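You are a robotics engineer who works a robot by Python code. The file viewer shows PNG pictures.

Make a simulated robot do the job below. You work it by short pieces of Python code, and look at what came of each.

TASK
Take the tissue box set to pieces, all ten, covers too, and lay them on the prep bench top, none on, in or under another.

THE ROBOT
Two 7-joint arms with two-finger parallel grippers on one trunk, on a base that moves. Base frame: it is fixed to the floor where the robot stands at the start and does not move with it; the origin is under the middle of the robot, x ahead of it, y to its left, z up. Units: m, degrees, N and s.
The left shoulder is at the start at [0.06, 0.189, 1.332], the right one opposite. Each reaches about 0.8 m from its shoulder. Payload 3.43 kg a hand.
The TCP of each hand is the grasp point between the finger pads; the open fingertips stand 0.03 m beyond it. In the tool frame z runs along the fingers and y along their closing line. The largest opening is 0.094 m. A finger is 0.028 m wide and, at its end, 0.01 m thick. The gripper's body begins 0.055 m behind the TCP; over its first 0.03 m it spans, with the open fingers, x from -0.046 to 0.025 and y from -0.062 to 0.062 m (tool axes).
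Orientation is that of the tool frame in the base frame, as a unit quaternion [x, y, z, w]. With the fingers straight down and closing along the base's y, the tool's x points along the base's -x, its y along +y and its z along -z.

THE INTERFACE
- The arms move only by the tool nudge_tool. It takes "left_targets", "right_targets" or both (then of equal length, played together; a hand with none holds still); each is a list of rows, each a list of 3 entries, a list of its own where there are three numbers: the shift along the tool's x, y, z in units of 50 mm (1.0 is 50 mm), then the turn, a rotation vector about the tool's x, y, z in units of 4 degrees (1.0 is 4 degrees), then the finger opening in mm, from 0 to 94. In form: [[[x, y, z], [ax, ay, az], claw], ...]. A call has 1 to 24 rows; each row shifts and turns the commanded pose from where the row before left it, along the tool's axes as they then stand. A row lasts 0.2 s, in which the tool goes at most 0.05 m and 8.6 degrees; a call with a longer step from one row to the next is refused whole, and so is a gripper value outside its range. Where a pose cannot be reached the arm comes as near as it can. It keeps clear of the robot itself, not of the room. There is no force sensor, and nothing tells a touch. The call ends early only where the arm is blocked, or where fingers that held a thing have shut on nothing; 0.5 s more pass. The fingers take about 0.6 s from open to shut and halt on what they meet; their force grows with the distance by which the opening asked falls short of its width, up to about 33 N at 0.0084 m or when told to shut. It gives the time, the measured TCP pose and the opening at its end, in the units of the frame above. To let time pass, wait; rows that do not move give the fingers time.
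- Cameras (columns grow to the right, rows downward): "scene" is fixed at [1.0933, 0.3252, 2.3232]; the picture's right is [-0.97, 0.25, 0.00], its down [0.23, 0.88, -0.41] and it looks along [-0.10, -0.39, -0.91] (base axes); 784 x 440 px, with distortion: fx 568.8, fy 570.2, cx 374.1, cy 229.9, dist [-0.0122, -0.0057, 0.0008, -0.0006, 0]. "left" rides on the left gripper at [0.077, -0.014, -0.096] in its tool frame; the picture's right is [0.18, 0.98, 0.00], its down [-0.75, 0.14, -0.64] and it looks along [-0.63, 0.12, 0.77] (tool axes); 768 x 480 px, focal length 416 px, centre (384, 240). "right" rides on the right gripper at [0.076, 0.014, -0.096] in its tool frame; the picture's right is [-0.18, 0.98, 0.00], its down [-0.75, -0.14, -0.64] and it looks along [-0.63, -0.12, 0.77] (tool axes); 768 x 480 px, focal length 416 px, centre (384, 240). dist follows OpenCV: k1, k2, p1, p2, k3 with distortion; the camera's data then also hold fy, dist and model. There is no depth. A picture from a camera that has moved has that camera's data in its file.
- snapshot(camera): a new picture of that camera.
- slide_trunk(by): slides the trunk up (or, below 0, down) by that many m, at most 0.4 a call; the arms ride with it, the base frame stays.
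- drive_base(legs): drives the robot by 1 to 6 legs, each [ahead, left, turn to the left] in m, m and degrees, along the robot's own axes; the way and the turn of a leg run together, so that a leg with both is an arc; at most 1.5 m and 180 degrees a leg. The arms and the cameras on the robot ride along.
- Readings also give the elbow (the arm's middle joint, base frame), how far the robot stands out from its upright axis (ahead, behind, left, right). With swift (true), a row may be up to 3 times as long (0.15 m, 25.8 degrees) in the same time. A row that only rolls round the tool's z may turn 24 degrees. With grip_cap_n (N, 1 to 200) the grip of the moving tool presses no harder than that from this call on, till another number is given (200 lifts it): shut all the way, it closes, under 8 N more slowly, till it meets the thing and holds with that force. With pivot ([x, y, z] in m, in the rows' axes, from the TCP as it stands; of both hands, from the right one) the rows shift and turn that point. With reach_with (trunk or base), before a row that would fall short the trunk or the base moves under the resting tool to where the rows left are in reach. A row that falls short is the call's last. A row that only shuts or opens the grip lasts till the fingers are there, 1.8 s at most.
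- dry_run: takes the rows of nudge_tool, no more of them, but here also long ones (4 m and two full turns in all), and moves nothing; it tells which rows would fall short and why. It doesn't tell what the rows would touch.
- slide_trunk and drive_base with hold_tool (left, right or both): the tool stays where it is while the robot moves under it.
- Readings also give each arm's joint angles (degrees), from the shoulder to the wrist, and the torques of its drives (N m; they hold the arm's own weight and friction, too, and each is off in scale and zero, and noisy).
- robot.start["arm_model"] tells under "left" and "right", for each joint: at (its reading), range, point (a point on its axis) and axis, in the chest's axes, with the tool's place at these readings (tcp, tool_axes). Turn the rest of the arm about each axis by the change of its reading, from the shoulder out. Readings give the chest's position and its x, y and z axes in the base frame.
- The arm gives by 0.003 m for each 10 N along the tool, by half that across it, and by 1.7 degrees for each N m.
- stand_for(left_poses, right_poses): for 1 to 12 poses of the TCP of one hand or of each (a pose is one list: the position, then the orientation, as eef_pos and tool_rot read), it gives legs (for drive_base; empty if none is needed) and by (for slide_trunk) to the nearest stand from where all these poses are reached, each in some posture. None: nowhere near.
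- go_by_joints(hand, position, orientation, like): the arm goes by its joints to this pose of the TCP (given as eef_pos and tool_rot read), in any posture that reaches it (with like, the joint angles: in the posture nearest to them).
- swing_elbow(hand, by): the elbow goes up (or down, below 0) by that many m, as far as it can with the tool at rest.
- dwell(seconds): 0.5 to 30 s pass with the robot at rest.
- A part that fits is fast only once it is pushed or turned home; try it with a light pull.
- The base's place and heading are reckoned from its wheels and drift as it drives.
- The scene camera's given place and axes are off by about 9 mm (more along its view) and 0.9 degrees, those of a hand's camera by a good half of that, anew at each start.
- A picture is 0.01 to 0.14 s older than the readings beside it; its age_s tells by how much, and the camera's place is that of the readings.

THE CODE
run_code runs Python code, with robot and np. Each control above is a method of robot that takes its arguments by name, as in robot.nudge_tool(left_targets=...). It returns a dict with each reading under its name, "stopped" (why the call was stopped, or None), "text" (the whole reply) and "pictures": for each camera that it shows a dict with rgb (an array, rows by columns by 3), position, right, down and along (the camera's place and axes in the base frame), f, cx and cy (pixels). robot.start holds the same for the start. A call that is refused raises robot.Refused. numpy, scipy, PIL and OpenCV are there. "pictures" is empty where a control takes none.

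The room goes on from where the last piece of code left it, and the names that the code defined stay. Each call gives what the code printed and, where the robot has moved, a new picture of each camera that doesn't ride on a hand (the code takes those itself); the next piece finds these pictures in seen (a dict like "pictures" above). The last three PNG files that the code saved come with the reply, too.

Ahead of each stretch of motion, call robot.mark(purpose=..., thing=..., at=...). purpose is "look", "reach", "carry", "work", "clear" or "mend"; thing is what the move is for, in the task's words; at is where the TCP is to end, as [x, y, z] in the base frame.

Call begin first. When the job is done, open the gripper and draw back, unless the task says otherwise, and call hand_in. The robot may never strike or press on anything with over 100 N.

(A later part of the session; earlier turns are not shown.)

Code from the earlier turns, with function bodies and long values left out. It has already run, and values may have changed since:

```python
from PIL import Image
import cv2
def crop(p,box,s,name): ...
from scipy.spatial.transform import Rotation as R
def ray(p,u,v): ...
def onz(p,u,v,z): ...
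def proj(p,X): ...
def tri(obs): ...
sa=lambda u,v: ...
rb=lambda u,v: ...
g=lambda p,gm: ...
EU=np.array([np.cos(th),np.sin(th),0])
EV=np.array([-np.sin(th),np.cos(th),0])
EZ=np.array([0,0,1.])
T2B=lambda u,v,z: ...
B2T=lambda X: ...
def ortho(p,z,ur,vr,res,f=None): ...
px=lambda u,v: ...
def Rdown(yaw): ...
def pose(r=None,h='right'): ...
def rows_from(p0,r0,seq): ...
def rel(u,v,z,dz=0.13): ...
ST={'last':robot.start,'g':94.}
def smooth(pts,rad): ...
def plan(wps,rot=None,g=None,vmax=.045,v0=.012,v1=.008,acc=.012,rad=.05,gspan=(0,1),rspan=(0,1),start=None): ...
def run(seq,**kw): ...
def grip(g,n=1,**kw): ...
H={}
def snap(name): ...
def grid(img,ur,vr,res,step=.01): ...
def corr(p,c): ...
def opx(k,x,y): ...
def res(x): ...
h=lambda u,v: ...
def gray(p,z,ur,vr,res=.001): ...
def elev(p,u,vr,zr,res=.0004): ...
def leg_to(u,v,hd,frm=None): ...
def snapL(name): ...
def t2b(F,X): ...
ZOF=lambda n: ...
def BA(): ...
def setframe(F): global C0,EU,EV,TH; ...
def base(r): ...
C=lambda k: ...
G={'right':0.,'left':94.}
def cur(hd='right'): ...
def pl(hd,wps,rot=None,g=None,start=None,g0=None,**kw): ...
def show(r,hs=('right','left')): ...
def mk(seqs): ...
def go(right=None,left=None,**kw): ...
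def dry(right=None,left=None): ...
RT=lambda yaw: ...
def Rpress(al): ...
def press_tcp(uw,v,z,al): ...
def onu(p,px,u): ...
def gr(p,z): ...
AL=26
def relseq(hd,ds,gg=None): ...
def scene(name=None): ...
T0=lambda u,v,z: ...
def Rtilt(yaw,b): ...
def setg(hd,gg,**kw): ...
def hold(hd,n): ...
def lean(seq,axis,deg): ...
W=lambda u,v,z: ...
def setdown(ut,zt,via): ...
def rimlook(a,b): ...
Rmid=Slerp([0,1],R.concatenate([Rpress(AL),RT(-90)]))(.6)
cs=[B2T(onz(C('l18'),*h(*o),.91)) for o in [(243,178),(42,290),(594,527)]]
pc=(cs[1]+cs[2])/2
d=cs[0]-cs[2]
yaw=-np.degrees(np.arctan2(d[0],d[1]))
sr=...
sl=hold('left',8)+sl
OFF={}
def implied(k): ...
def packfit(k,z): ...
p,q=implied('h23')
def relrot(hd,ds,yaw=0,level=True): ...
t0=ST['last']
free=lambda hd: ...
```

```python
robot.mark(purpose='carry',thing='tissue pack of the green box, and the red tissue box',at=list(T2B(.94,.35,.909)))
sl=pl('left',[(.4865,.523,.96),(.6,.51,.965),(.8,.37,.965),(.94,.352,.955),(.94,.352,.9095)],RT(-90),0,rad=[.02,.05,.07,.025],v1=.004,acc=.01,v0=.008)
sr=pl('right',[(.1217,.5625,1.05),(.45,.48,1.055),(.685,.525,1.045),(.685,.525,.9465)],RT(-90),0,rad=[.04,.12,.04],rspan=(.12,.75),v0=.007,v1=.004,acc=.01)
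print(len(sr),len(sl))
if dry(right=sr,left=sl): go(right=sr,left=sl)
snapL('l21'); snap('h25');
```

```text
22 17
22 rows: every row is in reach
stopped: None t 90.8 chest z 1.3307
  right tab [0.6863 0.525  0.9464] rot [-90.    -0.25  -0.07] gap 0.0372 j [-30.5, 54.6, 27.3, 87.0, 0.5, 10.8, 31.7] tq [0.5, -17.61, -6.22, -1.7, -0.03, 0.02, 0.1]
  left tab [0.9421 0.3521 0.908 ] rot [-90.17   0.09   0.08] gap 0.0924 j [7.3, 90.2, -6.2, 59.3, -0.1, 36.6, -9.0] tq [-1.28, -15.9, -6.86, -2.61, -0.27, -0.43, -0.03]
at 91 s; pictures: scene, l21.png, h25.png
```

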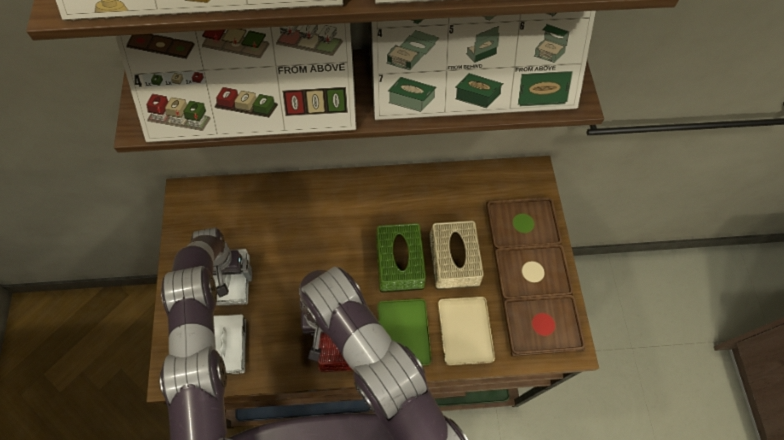

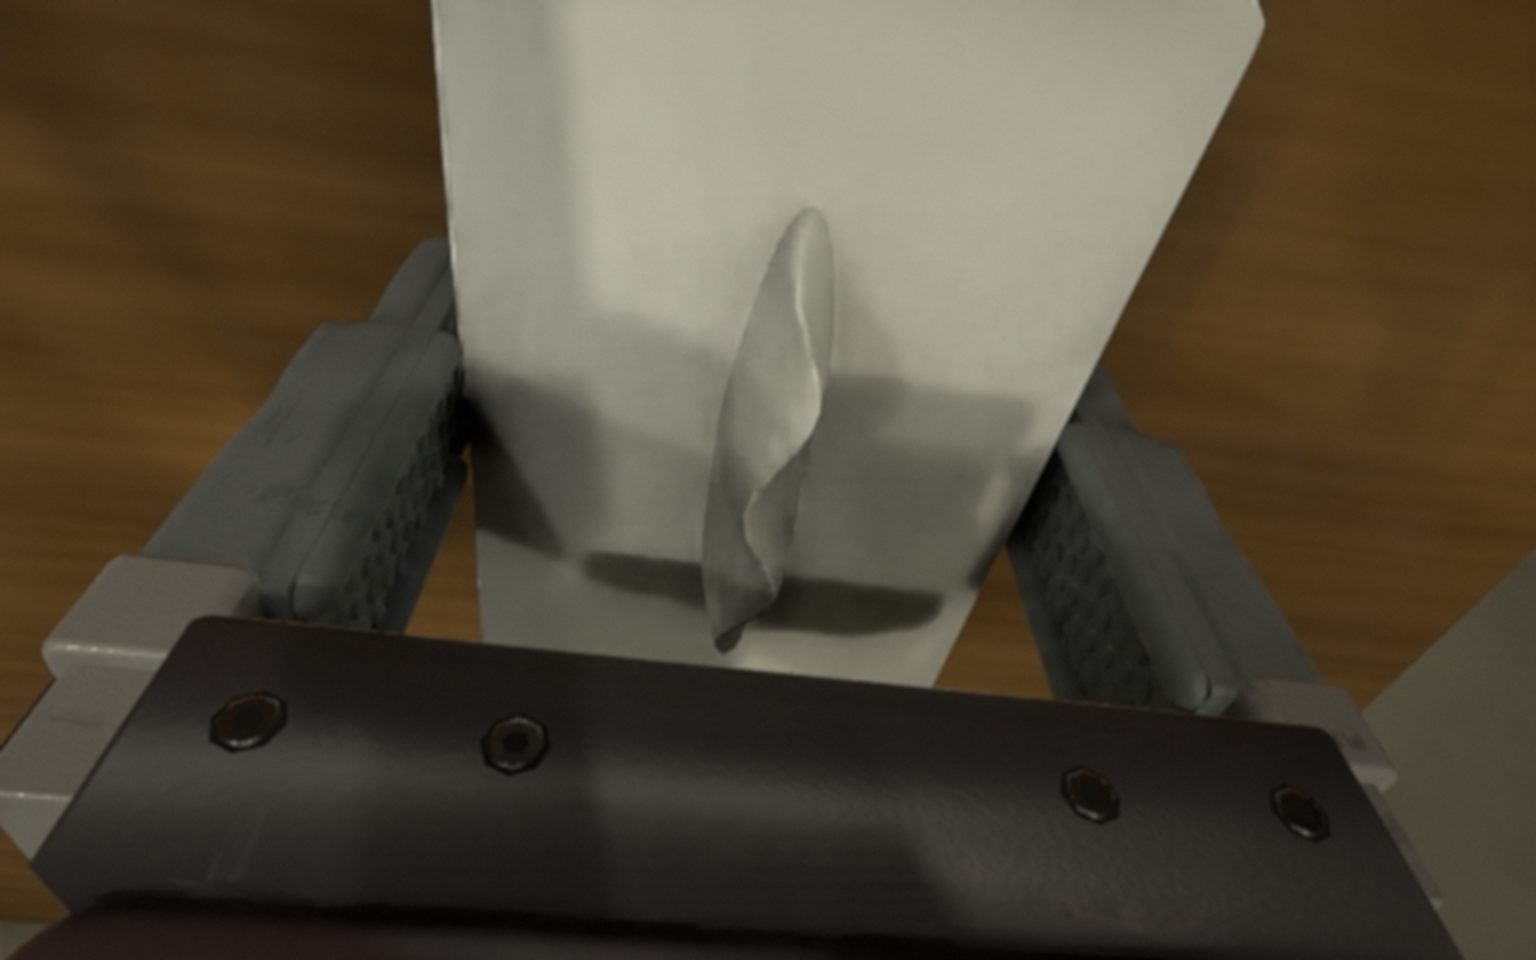

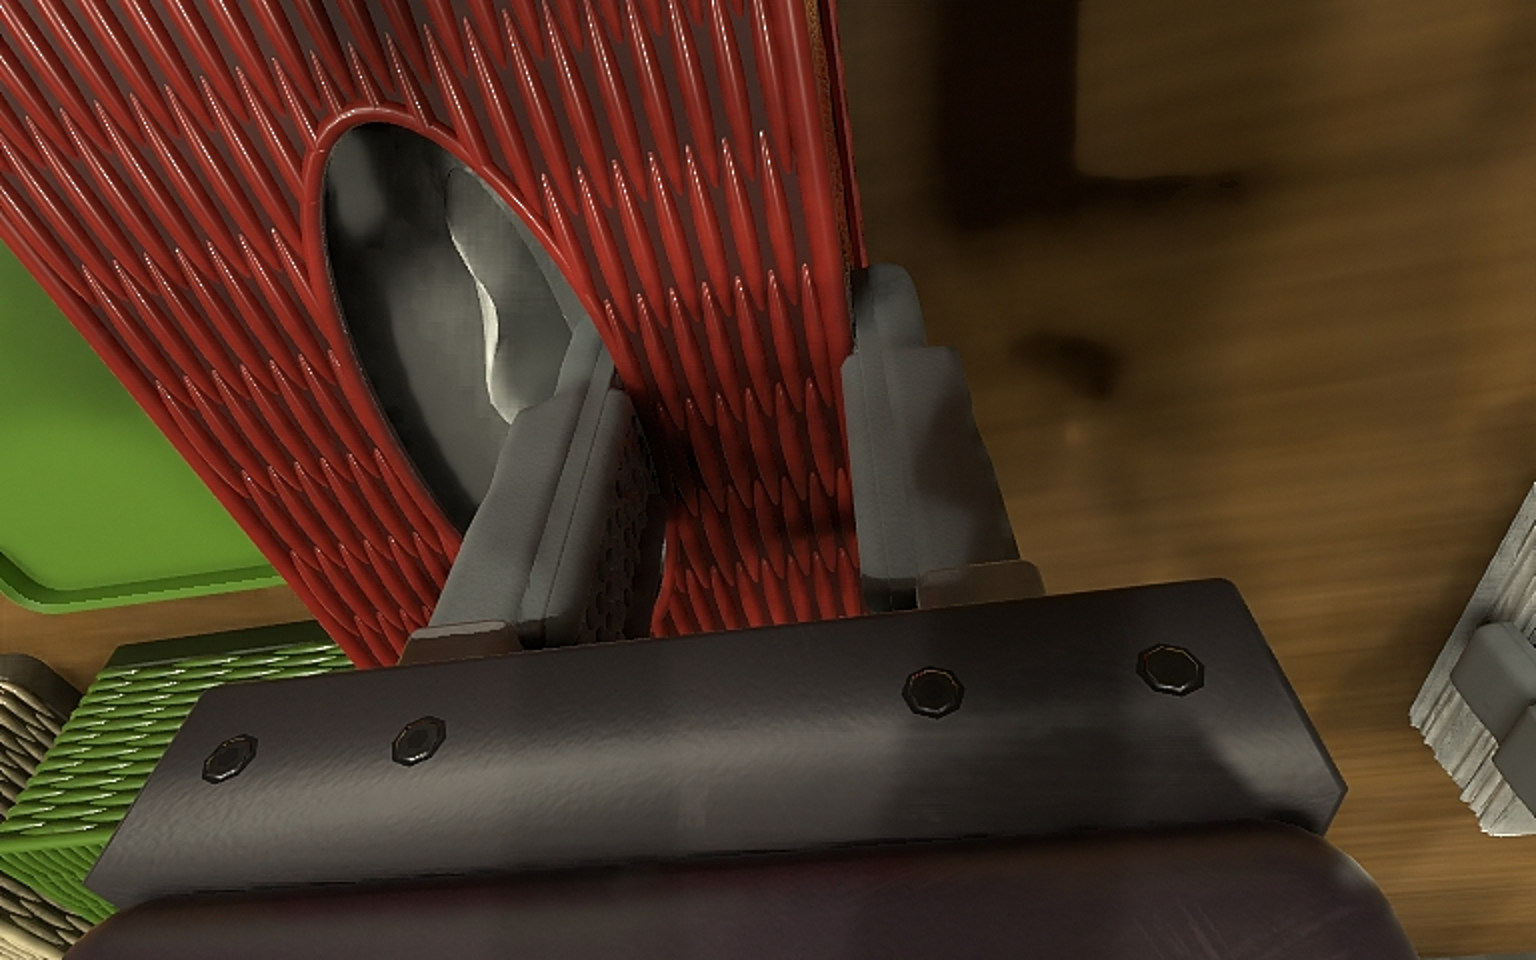

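```python
robot.mark(purpose='clear',thing='tissue pack of the green box',at=list(T2B(.942,.352,.985)))
setg('left',94)
p=B2T(cur('left')[0]); ut=B2T(cur('right')[0])[0]
robot.mark(purpose='reach',thing='red base',at=list(T2B(ut+.045,.57,.893)))
sl=pl('left',[(p[0],p[1],.99),(.81,.54,.98),(ut+.085,.57,.927),(ut+.053,.57,.903)],Rpress(AL),80,rad=[.035,.04,.02],rspan=(.14,.88),gspan=(.3,.7),v0=.007,v1=.005,vmax=.03)
print(len(sl))
if dry(left=sl):
    go(left=sl); rimlook('l22','h26')
```

```text
stopped: None t 92.2 chest z 1.3307
  left tab [0.9399 0.353  0.9076] rot [-90.17  -0.1   -0.24] gap 0.0938 j [7.2, 90.1, -5.9, 59.7, 0.1, 35.7, -9.0] tq [-1.48, -16.58, -7.34, -2.65, -0.24, -0.13, 0.02]
18
18 rows: every row is in reach
stopped: None t 96.2 chest z 1.3275
  right tab [0.6861 0.5246 0.9468] rot [-90.    -0.25  -0.07] gap 0.0372 j [-30.5, 54.8, 25.6, 88.6, 0.5, 10.8, 31.7] tq [0.27, -16.48, -6.09, -1.54, 0.09, 0.0, 0.05]
  left tab [0.7378 0.5684 0.9048] rot [-179.58   26.42    0.06] gap 0.0819 j [-8.1, 39.0, 74.0, 62.4, 87.4, 26.2, -169.6] tq [-0.55, -10.83, -3.53, -0.74, -0.19, 0.45, -0.09]
at 96 s; pictures: scene, h26.png, a.png, b.png
```

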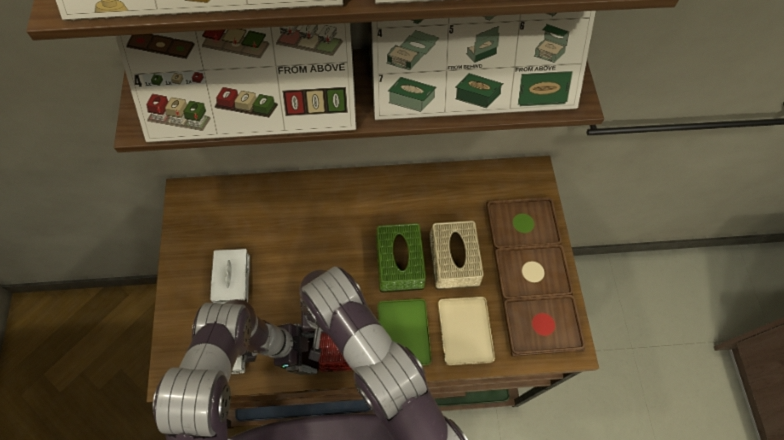

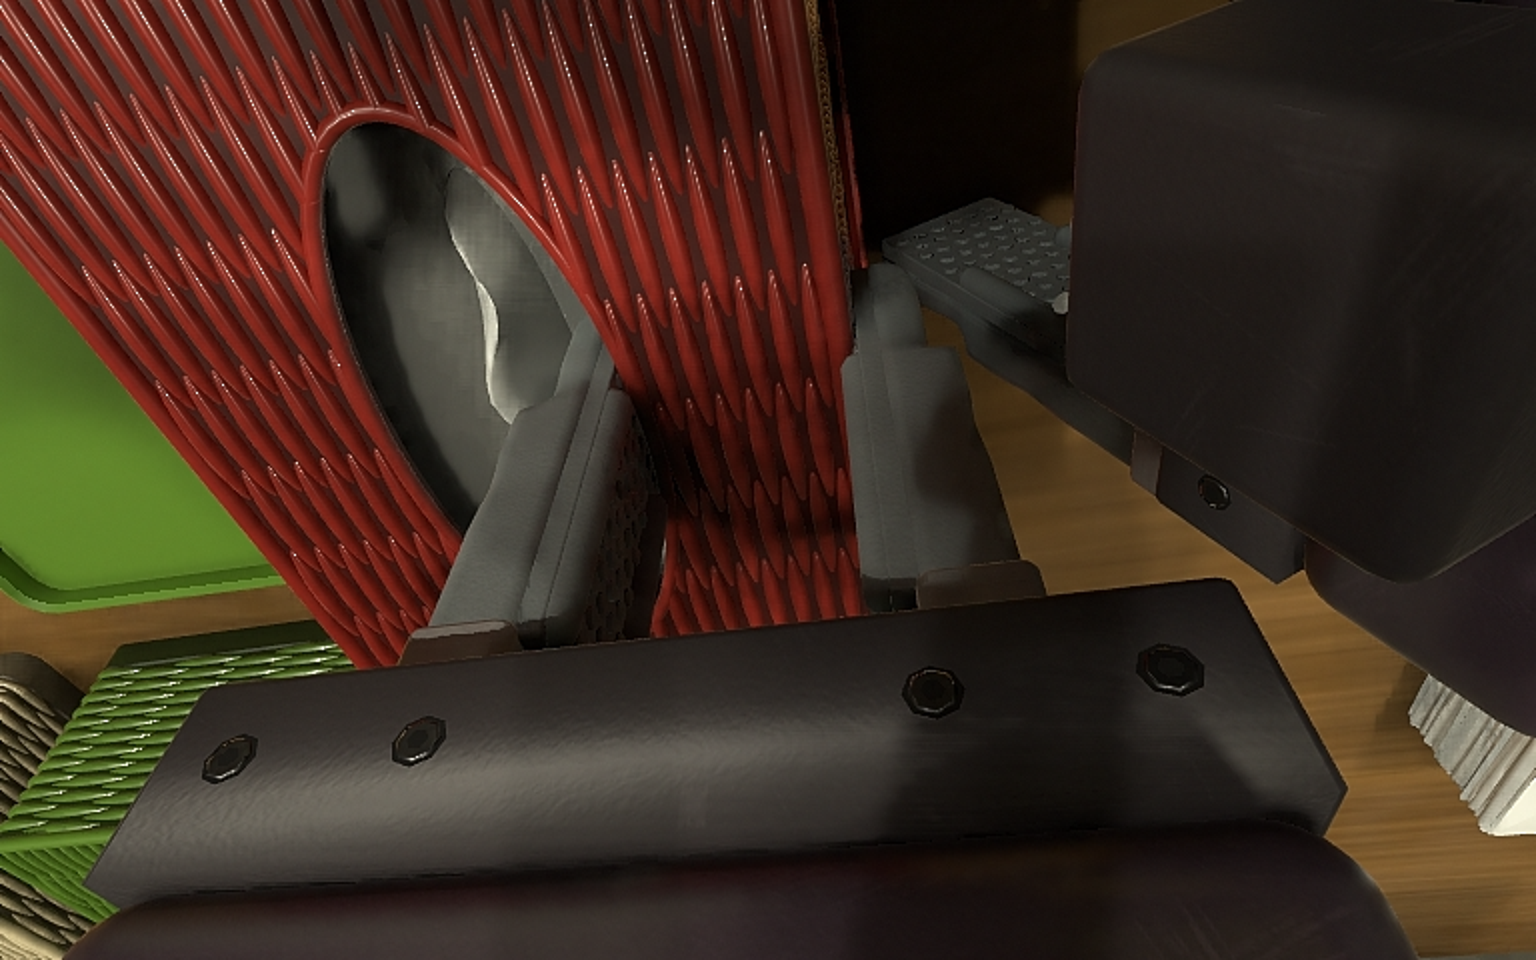

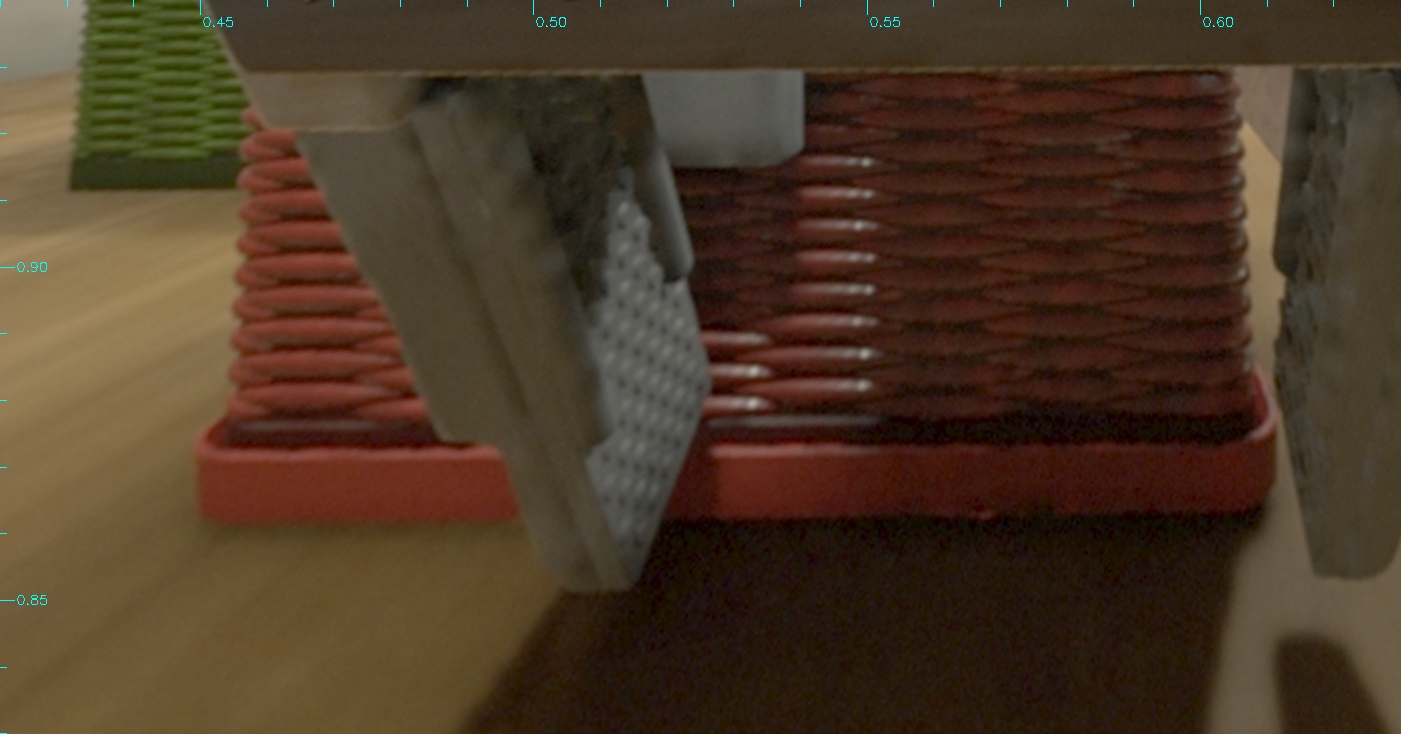

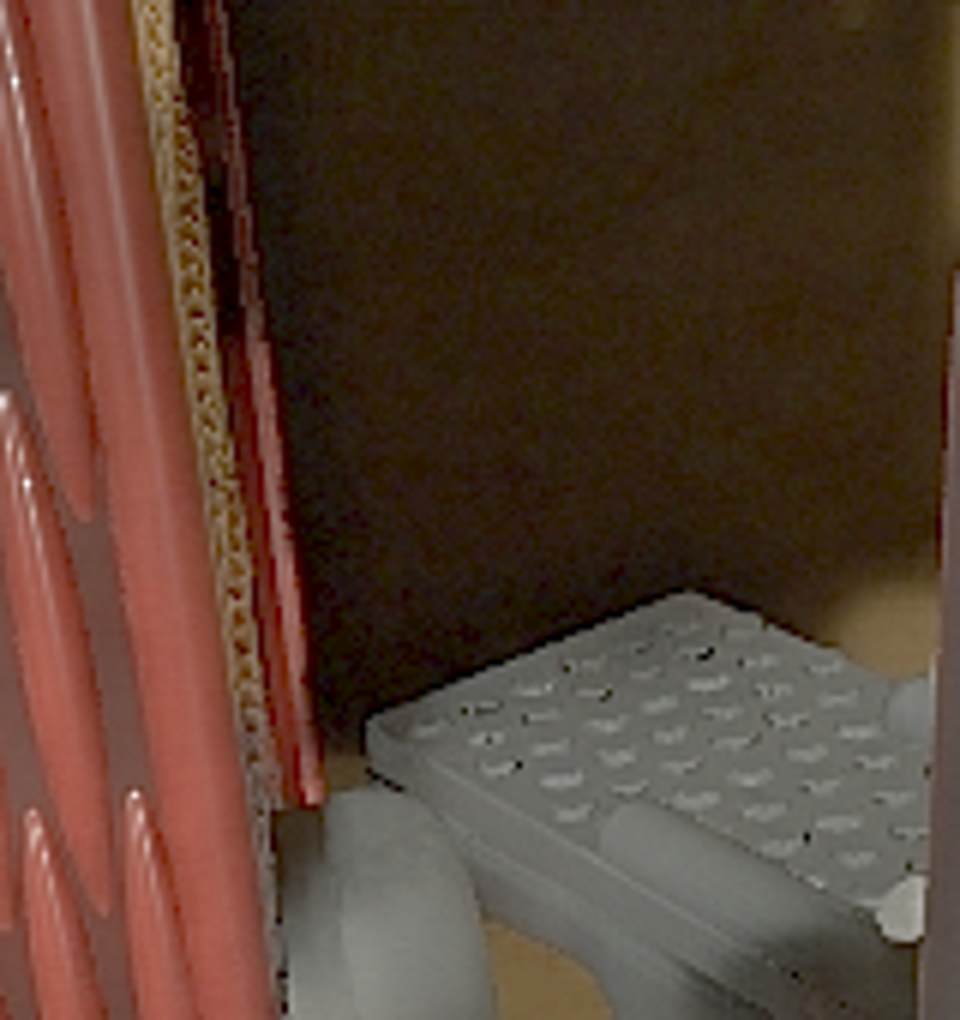

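```python
sr=relseq('right',[(0,0,-.0015)]); sl=relseq('left',[(-.0065,0,-.003),(-.008,0,-.0075),(-.008,0,-.011)])
if dry(right=sr,left=sl) and not go(right=sr,left=sl)['stopped']:
    rimlook('l23','h27')
    robot.mark(purpose='work',thing='red cover',at=list(T2B(.686,.525,.967)))
    go(right=relseq('right',[(0,0,z) for z in (.003,.006,.009,.013,.017,.022)]))
    snapL('l24'); snap('h28');
    crop(g(H['h27'],.5),(380,0,540,170),5,'b.png')
    q=C('l24'); q['rgb']=g(q,.55)
    Image.fromarray(elev(q,.708,(.42,.63),(.83,.94),.00015)).save('a.png')
```

```text
3 rows: every row is in reach
stopped: None t 97.3 chest z 1.3271
  right tab [0.6848 0.5243 0.946 ] rot [-89.84   0.17   0.15] gap 0.0371 j [-30.5, 55.2, 25.5, 88.2, -0.2, 11.2, 32.2] tq [-0.58, -15.82, -6.33, -2.47, 0.14, -0.31, 0.06]
  left tab [0.7302 0.569  0.8951] rot [-179.28   26.18   -0.23] gap 0.0819 j [-9.6, 41.2, 74.6, 59.7, 89.2, 25.9, -169.5] tq [-1.62, -9.9, -4.44, -0.92, -0.38, 1.09, -0.16]
stopped: None t 98.9 chest z 1.327
  right tab [0.6843 0.5254 0.9664] rot [-89.92  -0.16   0.01] gap 0.0368 j [-30.5, 51.3, 25.5, 91.0, 0.3, 12.0, 32.0] tq [0.65, -15.53, -5.63, -1.58, 0.05, -0.02, 0.08]
  left tab [0.7304 0.5696 0.8942] rot [-179.56   26.41   -0.07] gap 0.0819 j [-9.7, 41.4, 74.5, 59.5, 89.0, 26.1, -169.6] tq [-1.04, -10.06, -4.27, -0.48, -0.3, 0.37, 0.0]
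at 99 s; pictures: scene, h28.png, b.png, a.png
```

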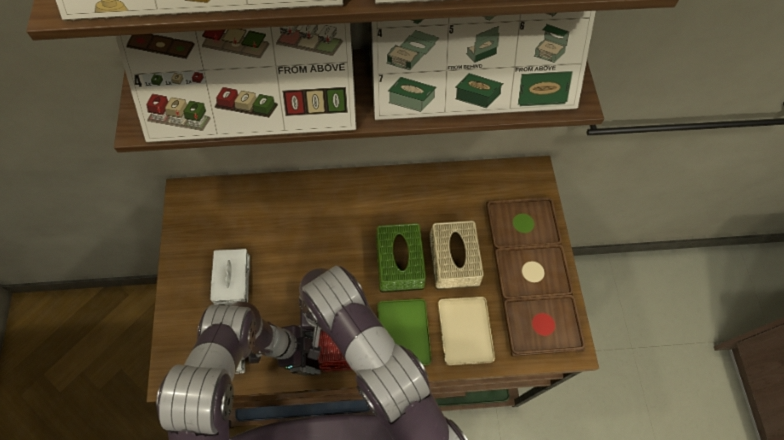

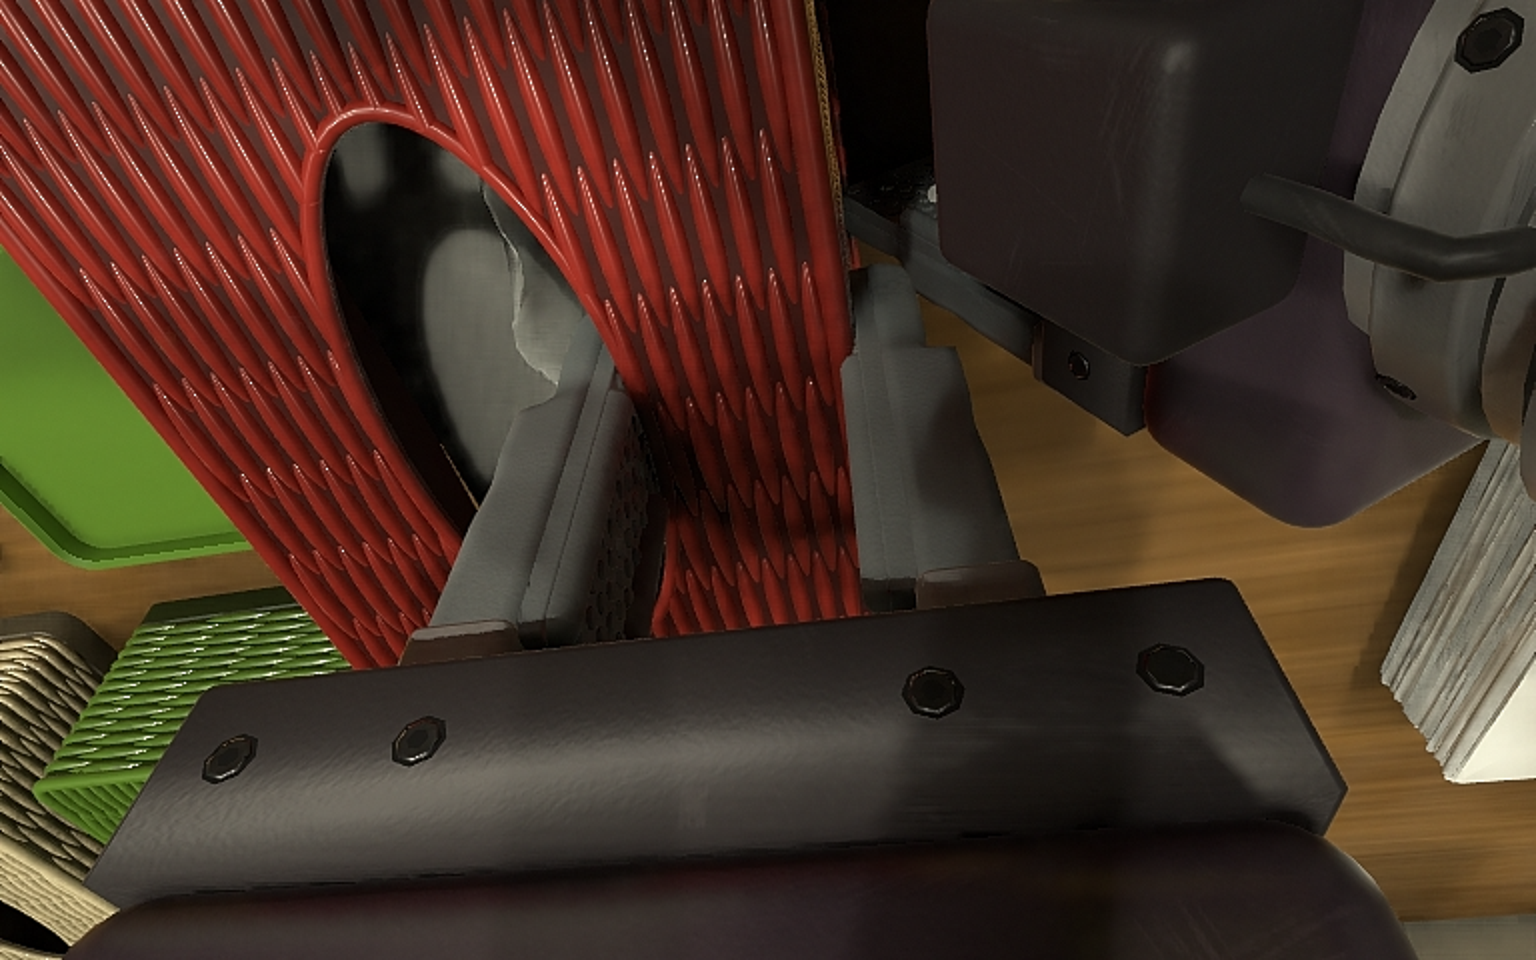

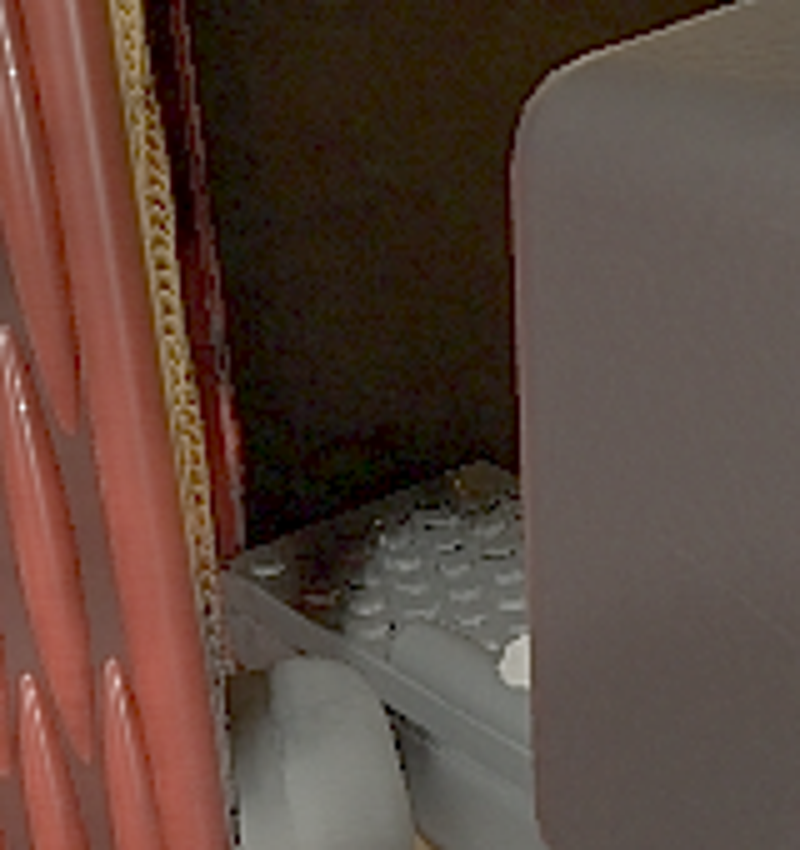

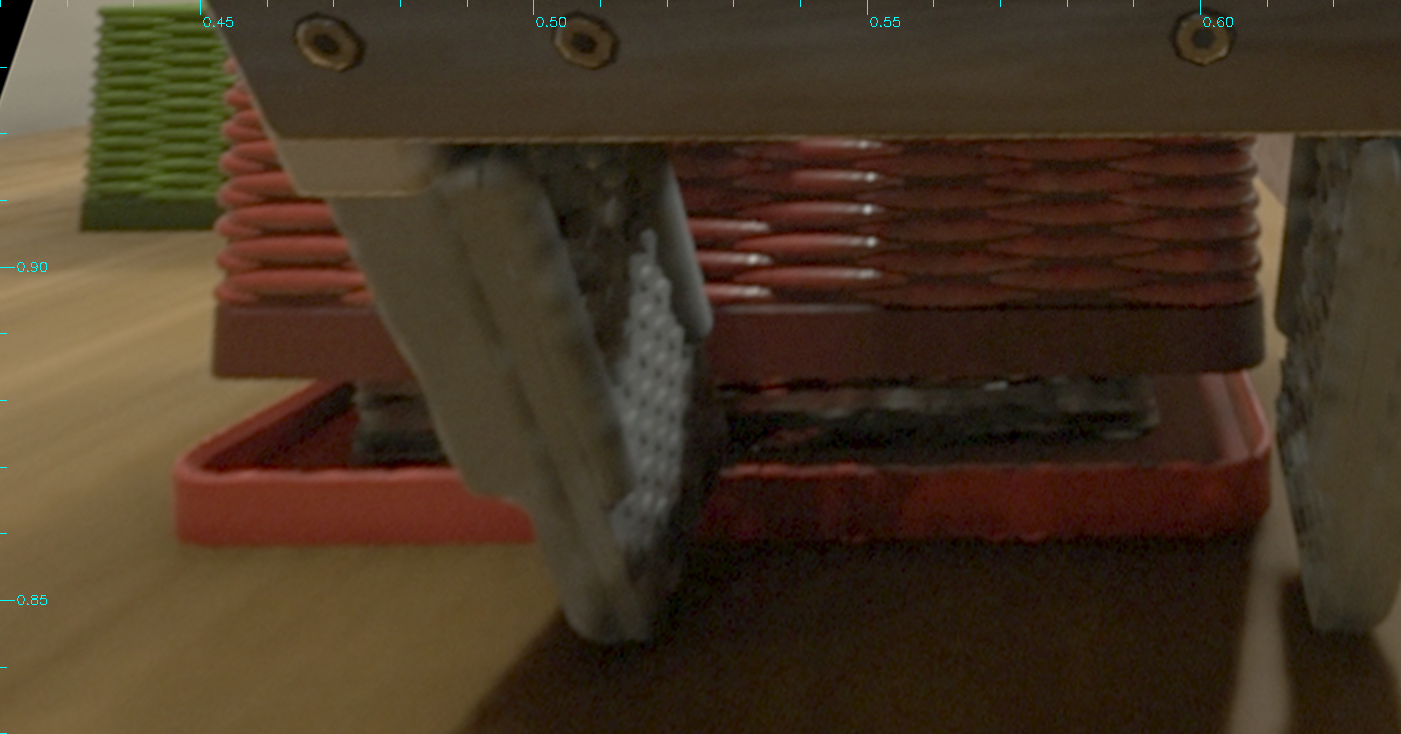

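```python
robot.mark(purpose='carry',thing='red cover',at=list(T2B(.68,.329,.943)))
sr=pl('right',[(.6845,.5254,1.045),(.68,.329,1.045),(.68,.329,.9425)],RT(-90),0,rad=[.02,.025],vmax=.04,v1=.004,acc=.01)
sl=pl('left',[(.762,.568,.927),(.795,.54,.99)],Rmid,88,rad=.03,rspan=(.15,1),gspan=(.3,1),v1=.012,vmax=.015)
ok=dry(right=sr,left=sl) and not go(right=sr,left=sl)['stopped']
if ok:
    robot.mark(purpose='clear',thing='red cover',at=list(T2B(.42,.52,1.13)))
    setg('right',50); snap('h29'); snapL('l25')
    ur,vr=(.55,.75),(.42,.64)
    Image.fromarray(grid(ortho(C('l25'),.91,ur,vr,.0003),ur,vr,.0003)).save('a.png')
```

```text
12 rows: every row is in reach
stopped: None t 102.6 chest z 1.3298
  right tab [0.6806 0.3252 0.9432] rot [-90.49   0.24  -0.1 ] gap 0.0368 j [-19.2, 92.4, 1.6, 31.4, -0.3, 54.5, 21.6] tq [0.36, -17.98, -6.77, -4.3, 0.01, -0.05, 0.1]
  left tab [0.7954 0.5404 0.9908] rot [-125.15    9.81   -5.53] gap 0.0878 j [-7.8, 25.2, 58.4, 89.1, 85.5, 9.1, -114.6] tq [-0.51, -10.49, -4.84, -0.32, -0.36, 0.07, -0.1]
stopped: None t 103.4 chest z 1.3283
  right tab [0.6801 0.3264 0.9395] rot [-90.49   0.24  -0.1 ] gap 0.0497 j [-19.2, 92.4, 1.7, 31.5, -0.3, 54.2, 21.5] tq [0.49, -19.98, -7.99, -5.39, 0.02, 0.16, 0.05]
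at 103 s; pictures: scene, h29.png, l25.png, a.png
```

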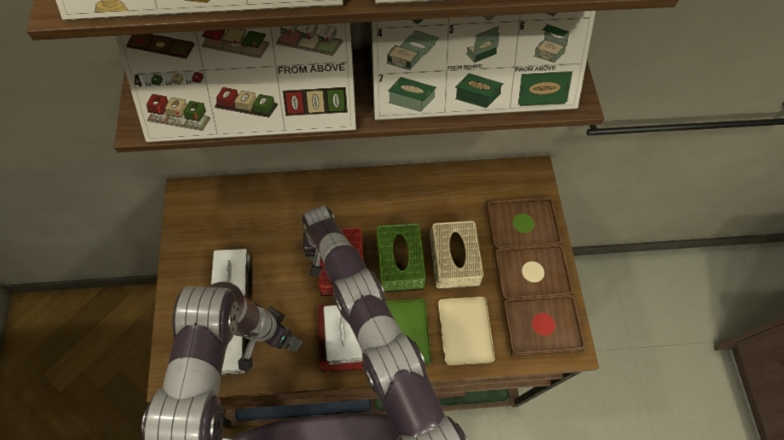

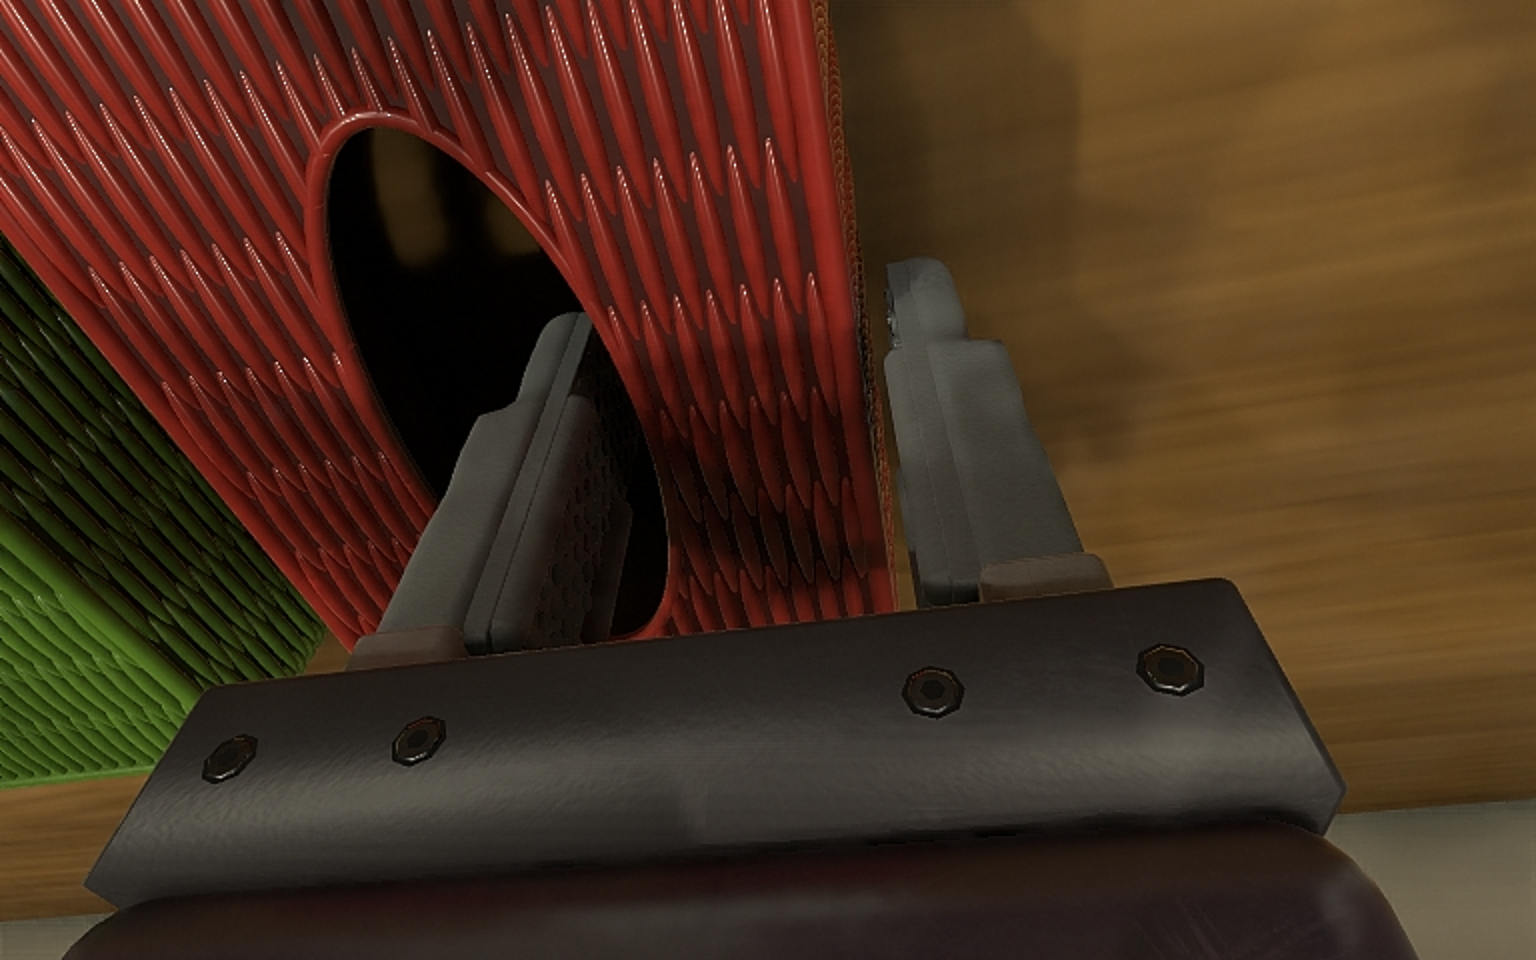

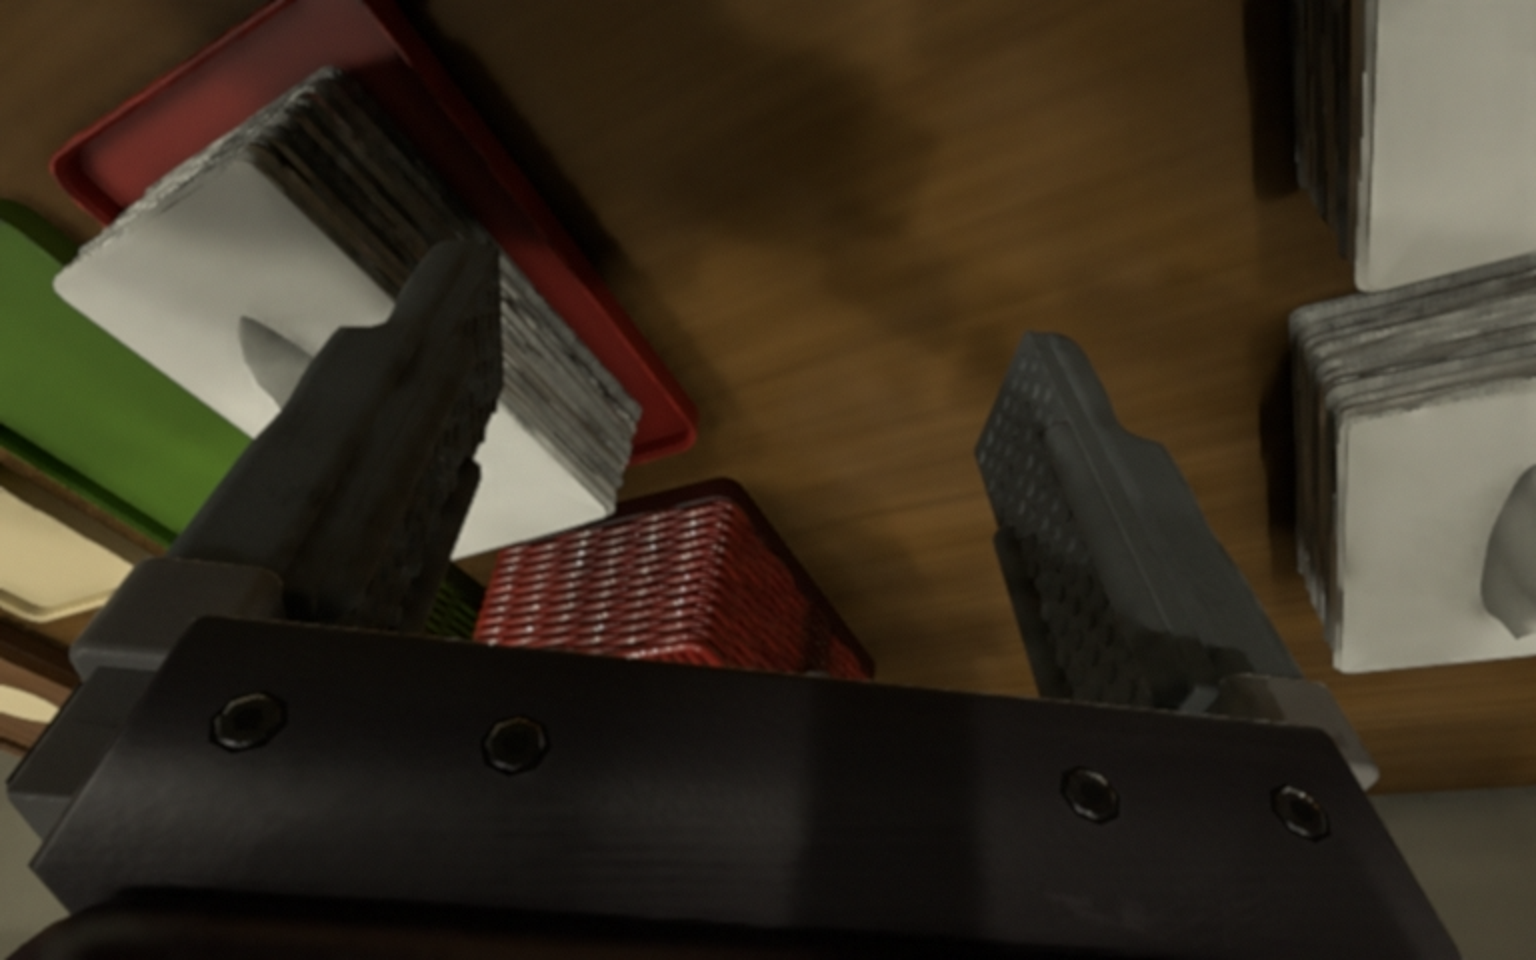

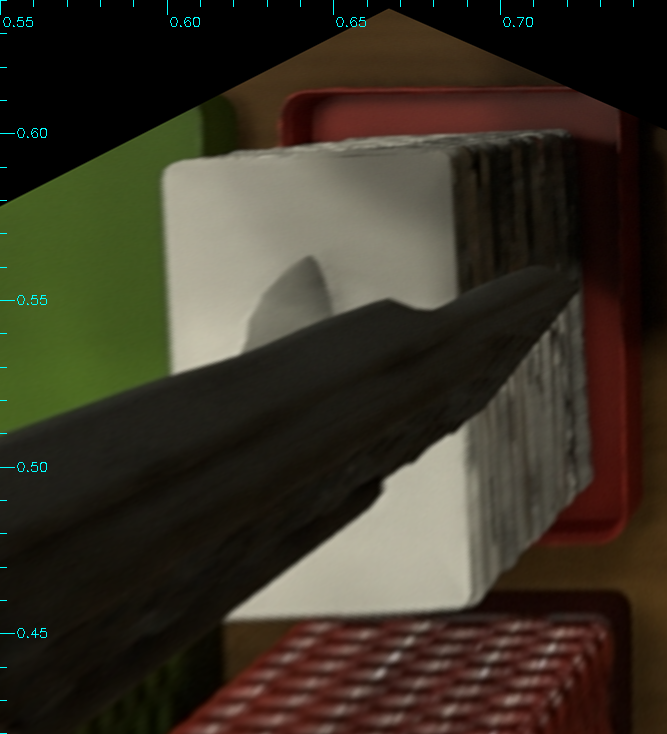

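```python
robot.mark(purpose='reach',thing='tissue pack of the red box',at=list(T2B(.6455,.525,.912)))
sr=pl('right',[(.6805,.328,1.0),(.40,.52,1.13)],RT(-90),94,rad=.03,gspan=(.3,.7),v1=.015)
sl=pl('left',[(.6455,.525,.97)],RT(-90+2.4),94,vmax=.022)
for dg in (0,3,6):
    s2=hold('left',5)+[(p,q,94) for p,q,gg in lean(sl,EV,dg)]
    if dry(right=sr,left=s2):
        go(right=sr,left=s2); snapL('l26'); packfit('l26',.91)
        Image.fromarray(grid(ortho(C('l26'),.91,ur,vr,.0003),ur,vr,.0003)).save('a.png'); break
```

```text
13 rows: every row is in reach
stopped: None t 108.1 chest z 1.3275
  right tab [0.3997 0.5184 1.1379] rot [-90.    -0.08   0.09] gap 0.0932 j [15.8, 19.9, 22.8, 111.6, 0.0, 25.6, -14.2] tq [0.37, -12.13, -5.75, -2.85, 0.1, 0.01, 0.09]
  left tab [0.6453 0.5242 0.9681] rot [-87.41   0.01   0.16] gap 0.094 j [-34.6, 59.6, 10.8, 96.1, 0.1, 13.5, 35.5] tq [-1.09, -14.16, -5.79, -1.1, -0.29, -0.15, -0.02]
l26 centre -0.001 width 0.0863 yaw 0.14 implied [0.6463 0.5247 0.9678] [-87.43   0.03   0.23]
at 108 s; pictures: scene, l26.png, a.png
```

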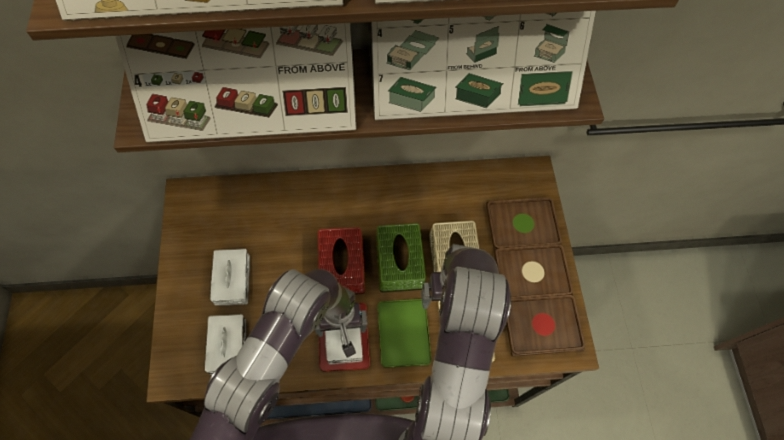

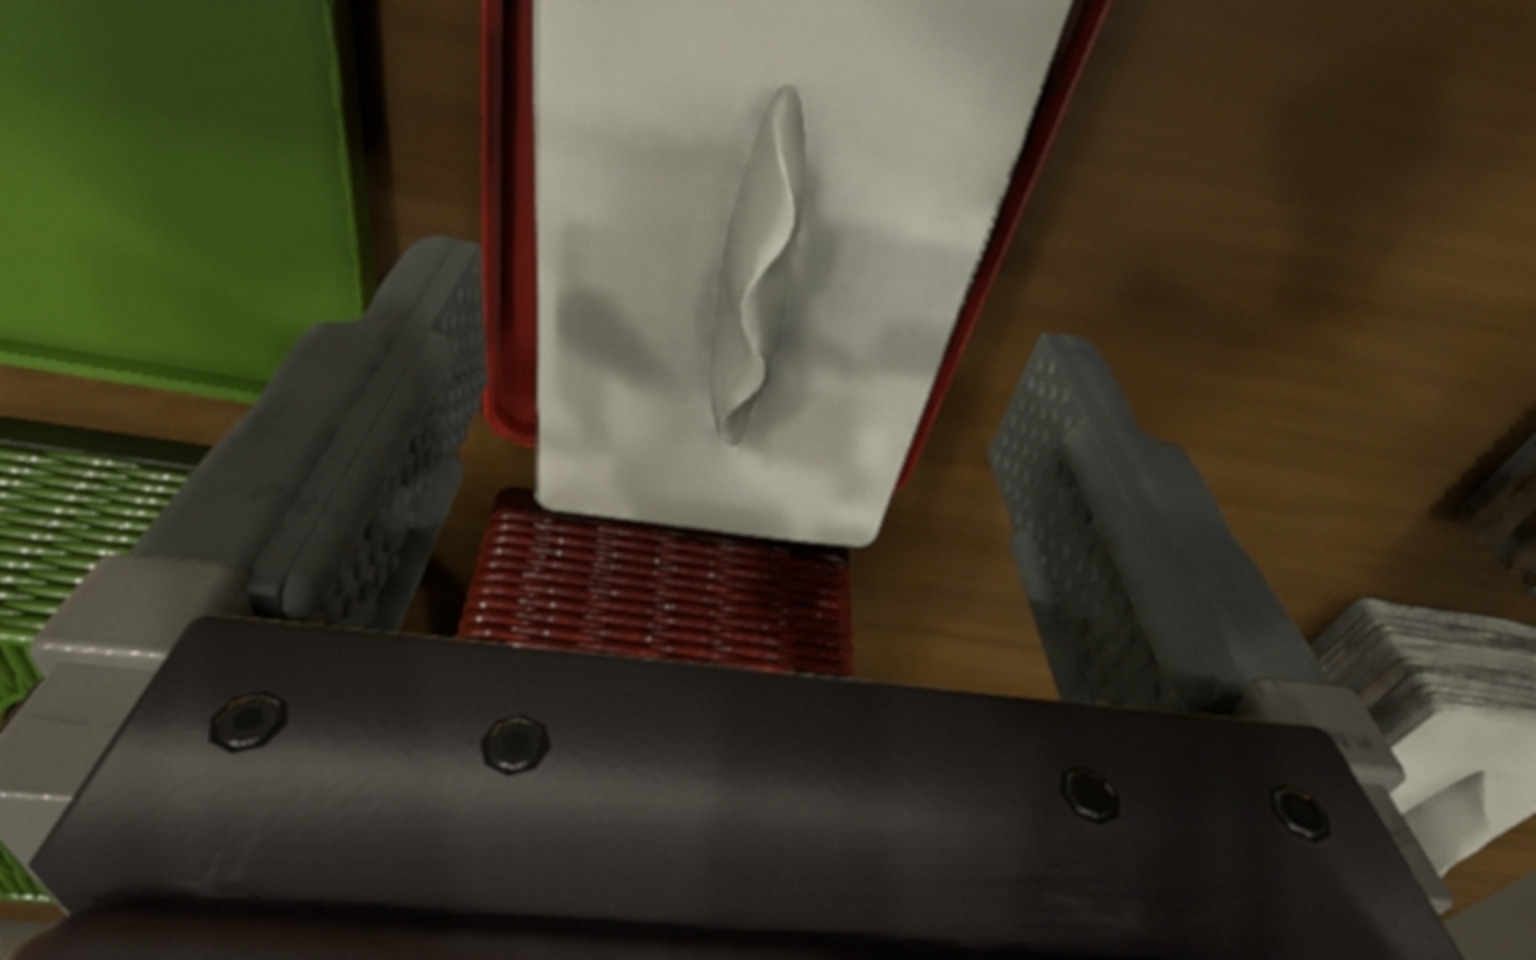

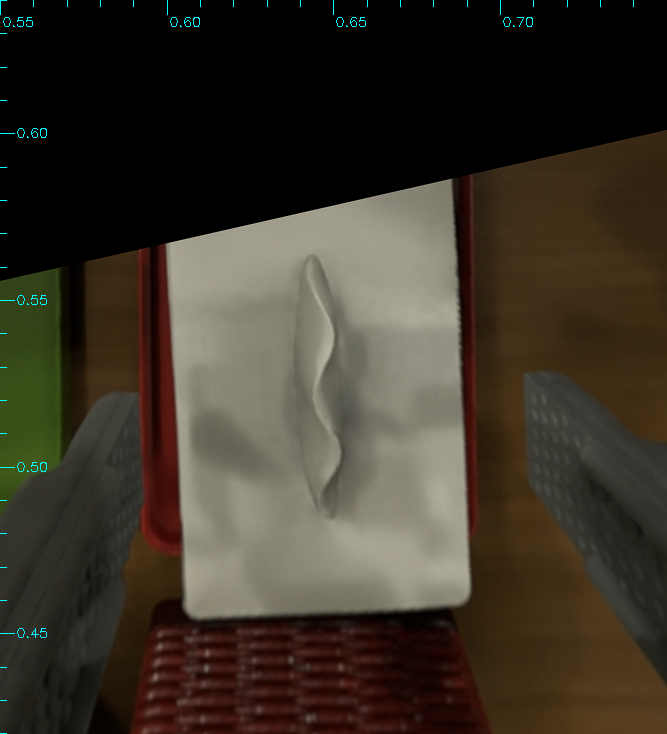

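```python
t0=ST['last']
go(left=relrot('left',[(-.0007,0,-.011),(-.0007,0,-.025),(-.0007,0,-.037)],.2))
ok=free('left')
if ok: go(left=relrot('left',[(0,0,-.011),(0,0,-.02)])); ok=free('left')
if ok:
    setg('left',0); snapL('l27'); ok=.09<ST['last']['left_finger_gap']<.0935
if ok:
    p=B2T(cur('left')[0])
    robot.mark(purpose='carry',thing='tissue pack of the red box',at=list(T2B(.803,.52,p[2]-.003)))
    sl=pl('left',[(p[0],p[1],.955),(.803,.52,.955),(.803,.52,p[2]-.0028)],RT(-90),0,rad=.022,v1=.004,acc=.008,v0=.008,vmax=.03)
    if dry(left=sl): go(left=sl)
snapL('l28');
```

```text
stopped: None t 109.0 chest z 1.3276
  right tab [0.3995 0.5185 1.1379] rot [-90.    -0.09  -0.08] gap 0.0932 j [15.9, 19.9, 22.8, 111.6, 0.0, 25.6, -14.2] tq [0.66, -11.63, -5.89, -3.02, 0.04, 0.03, 0.04]
  left tab [0.6422 0.5257 0.9326] rot [-87.24   0.01   0.16] gap 0.094 j [-35.1, 65.6, 11.4, 91.2, 0.0, 11.8, 36.0] tq [-1.2, -14.53, -5.62, -0.64, -0.21, -0.2, -0.09]
stopped: None t 109.9 chest z 1.329
  right tab [0.4002 0.5191 1.1361] rot [-90.    -0.09  -0.08] gap 0.0932 j [15.8, 20.0, 22.8, 111.5, 0.0, 25.6, -14.2] tq [-0.08, -11.11, -6.26, -3.52, 0.0, 0.11, 0.09]
  left tab [0.6419 0.5253 0.9156] rot [-87.24  -0.56   0.13] gap 0.0939 j [-35.2, 68.7, 11.5, 88.4, -1.6, 11.7, 37.7] tq [-0.88, -11.19, -4.75, -0.96, -0.29, -0.37, -0.08]
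at 110 s; pictures: scene, l28.png
```

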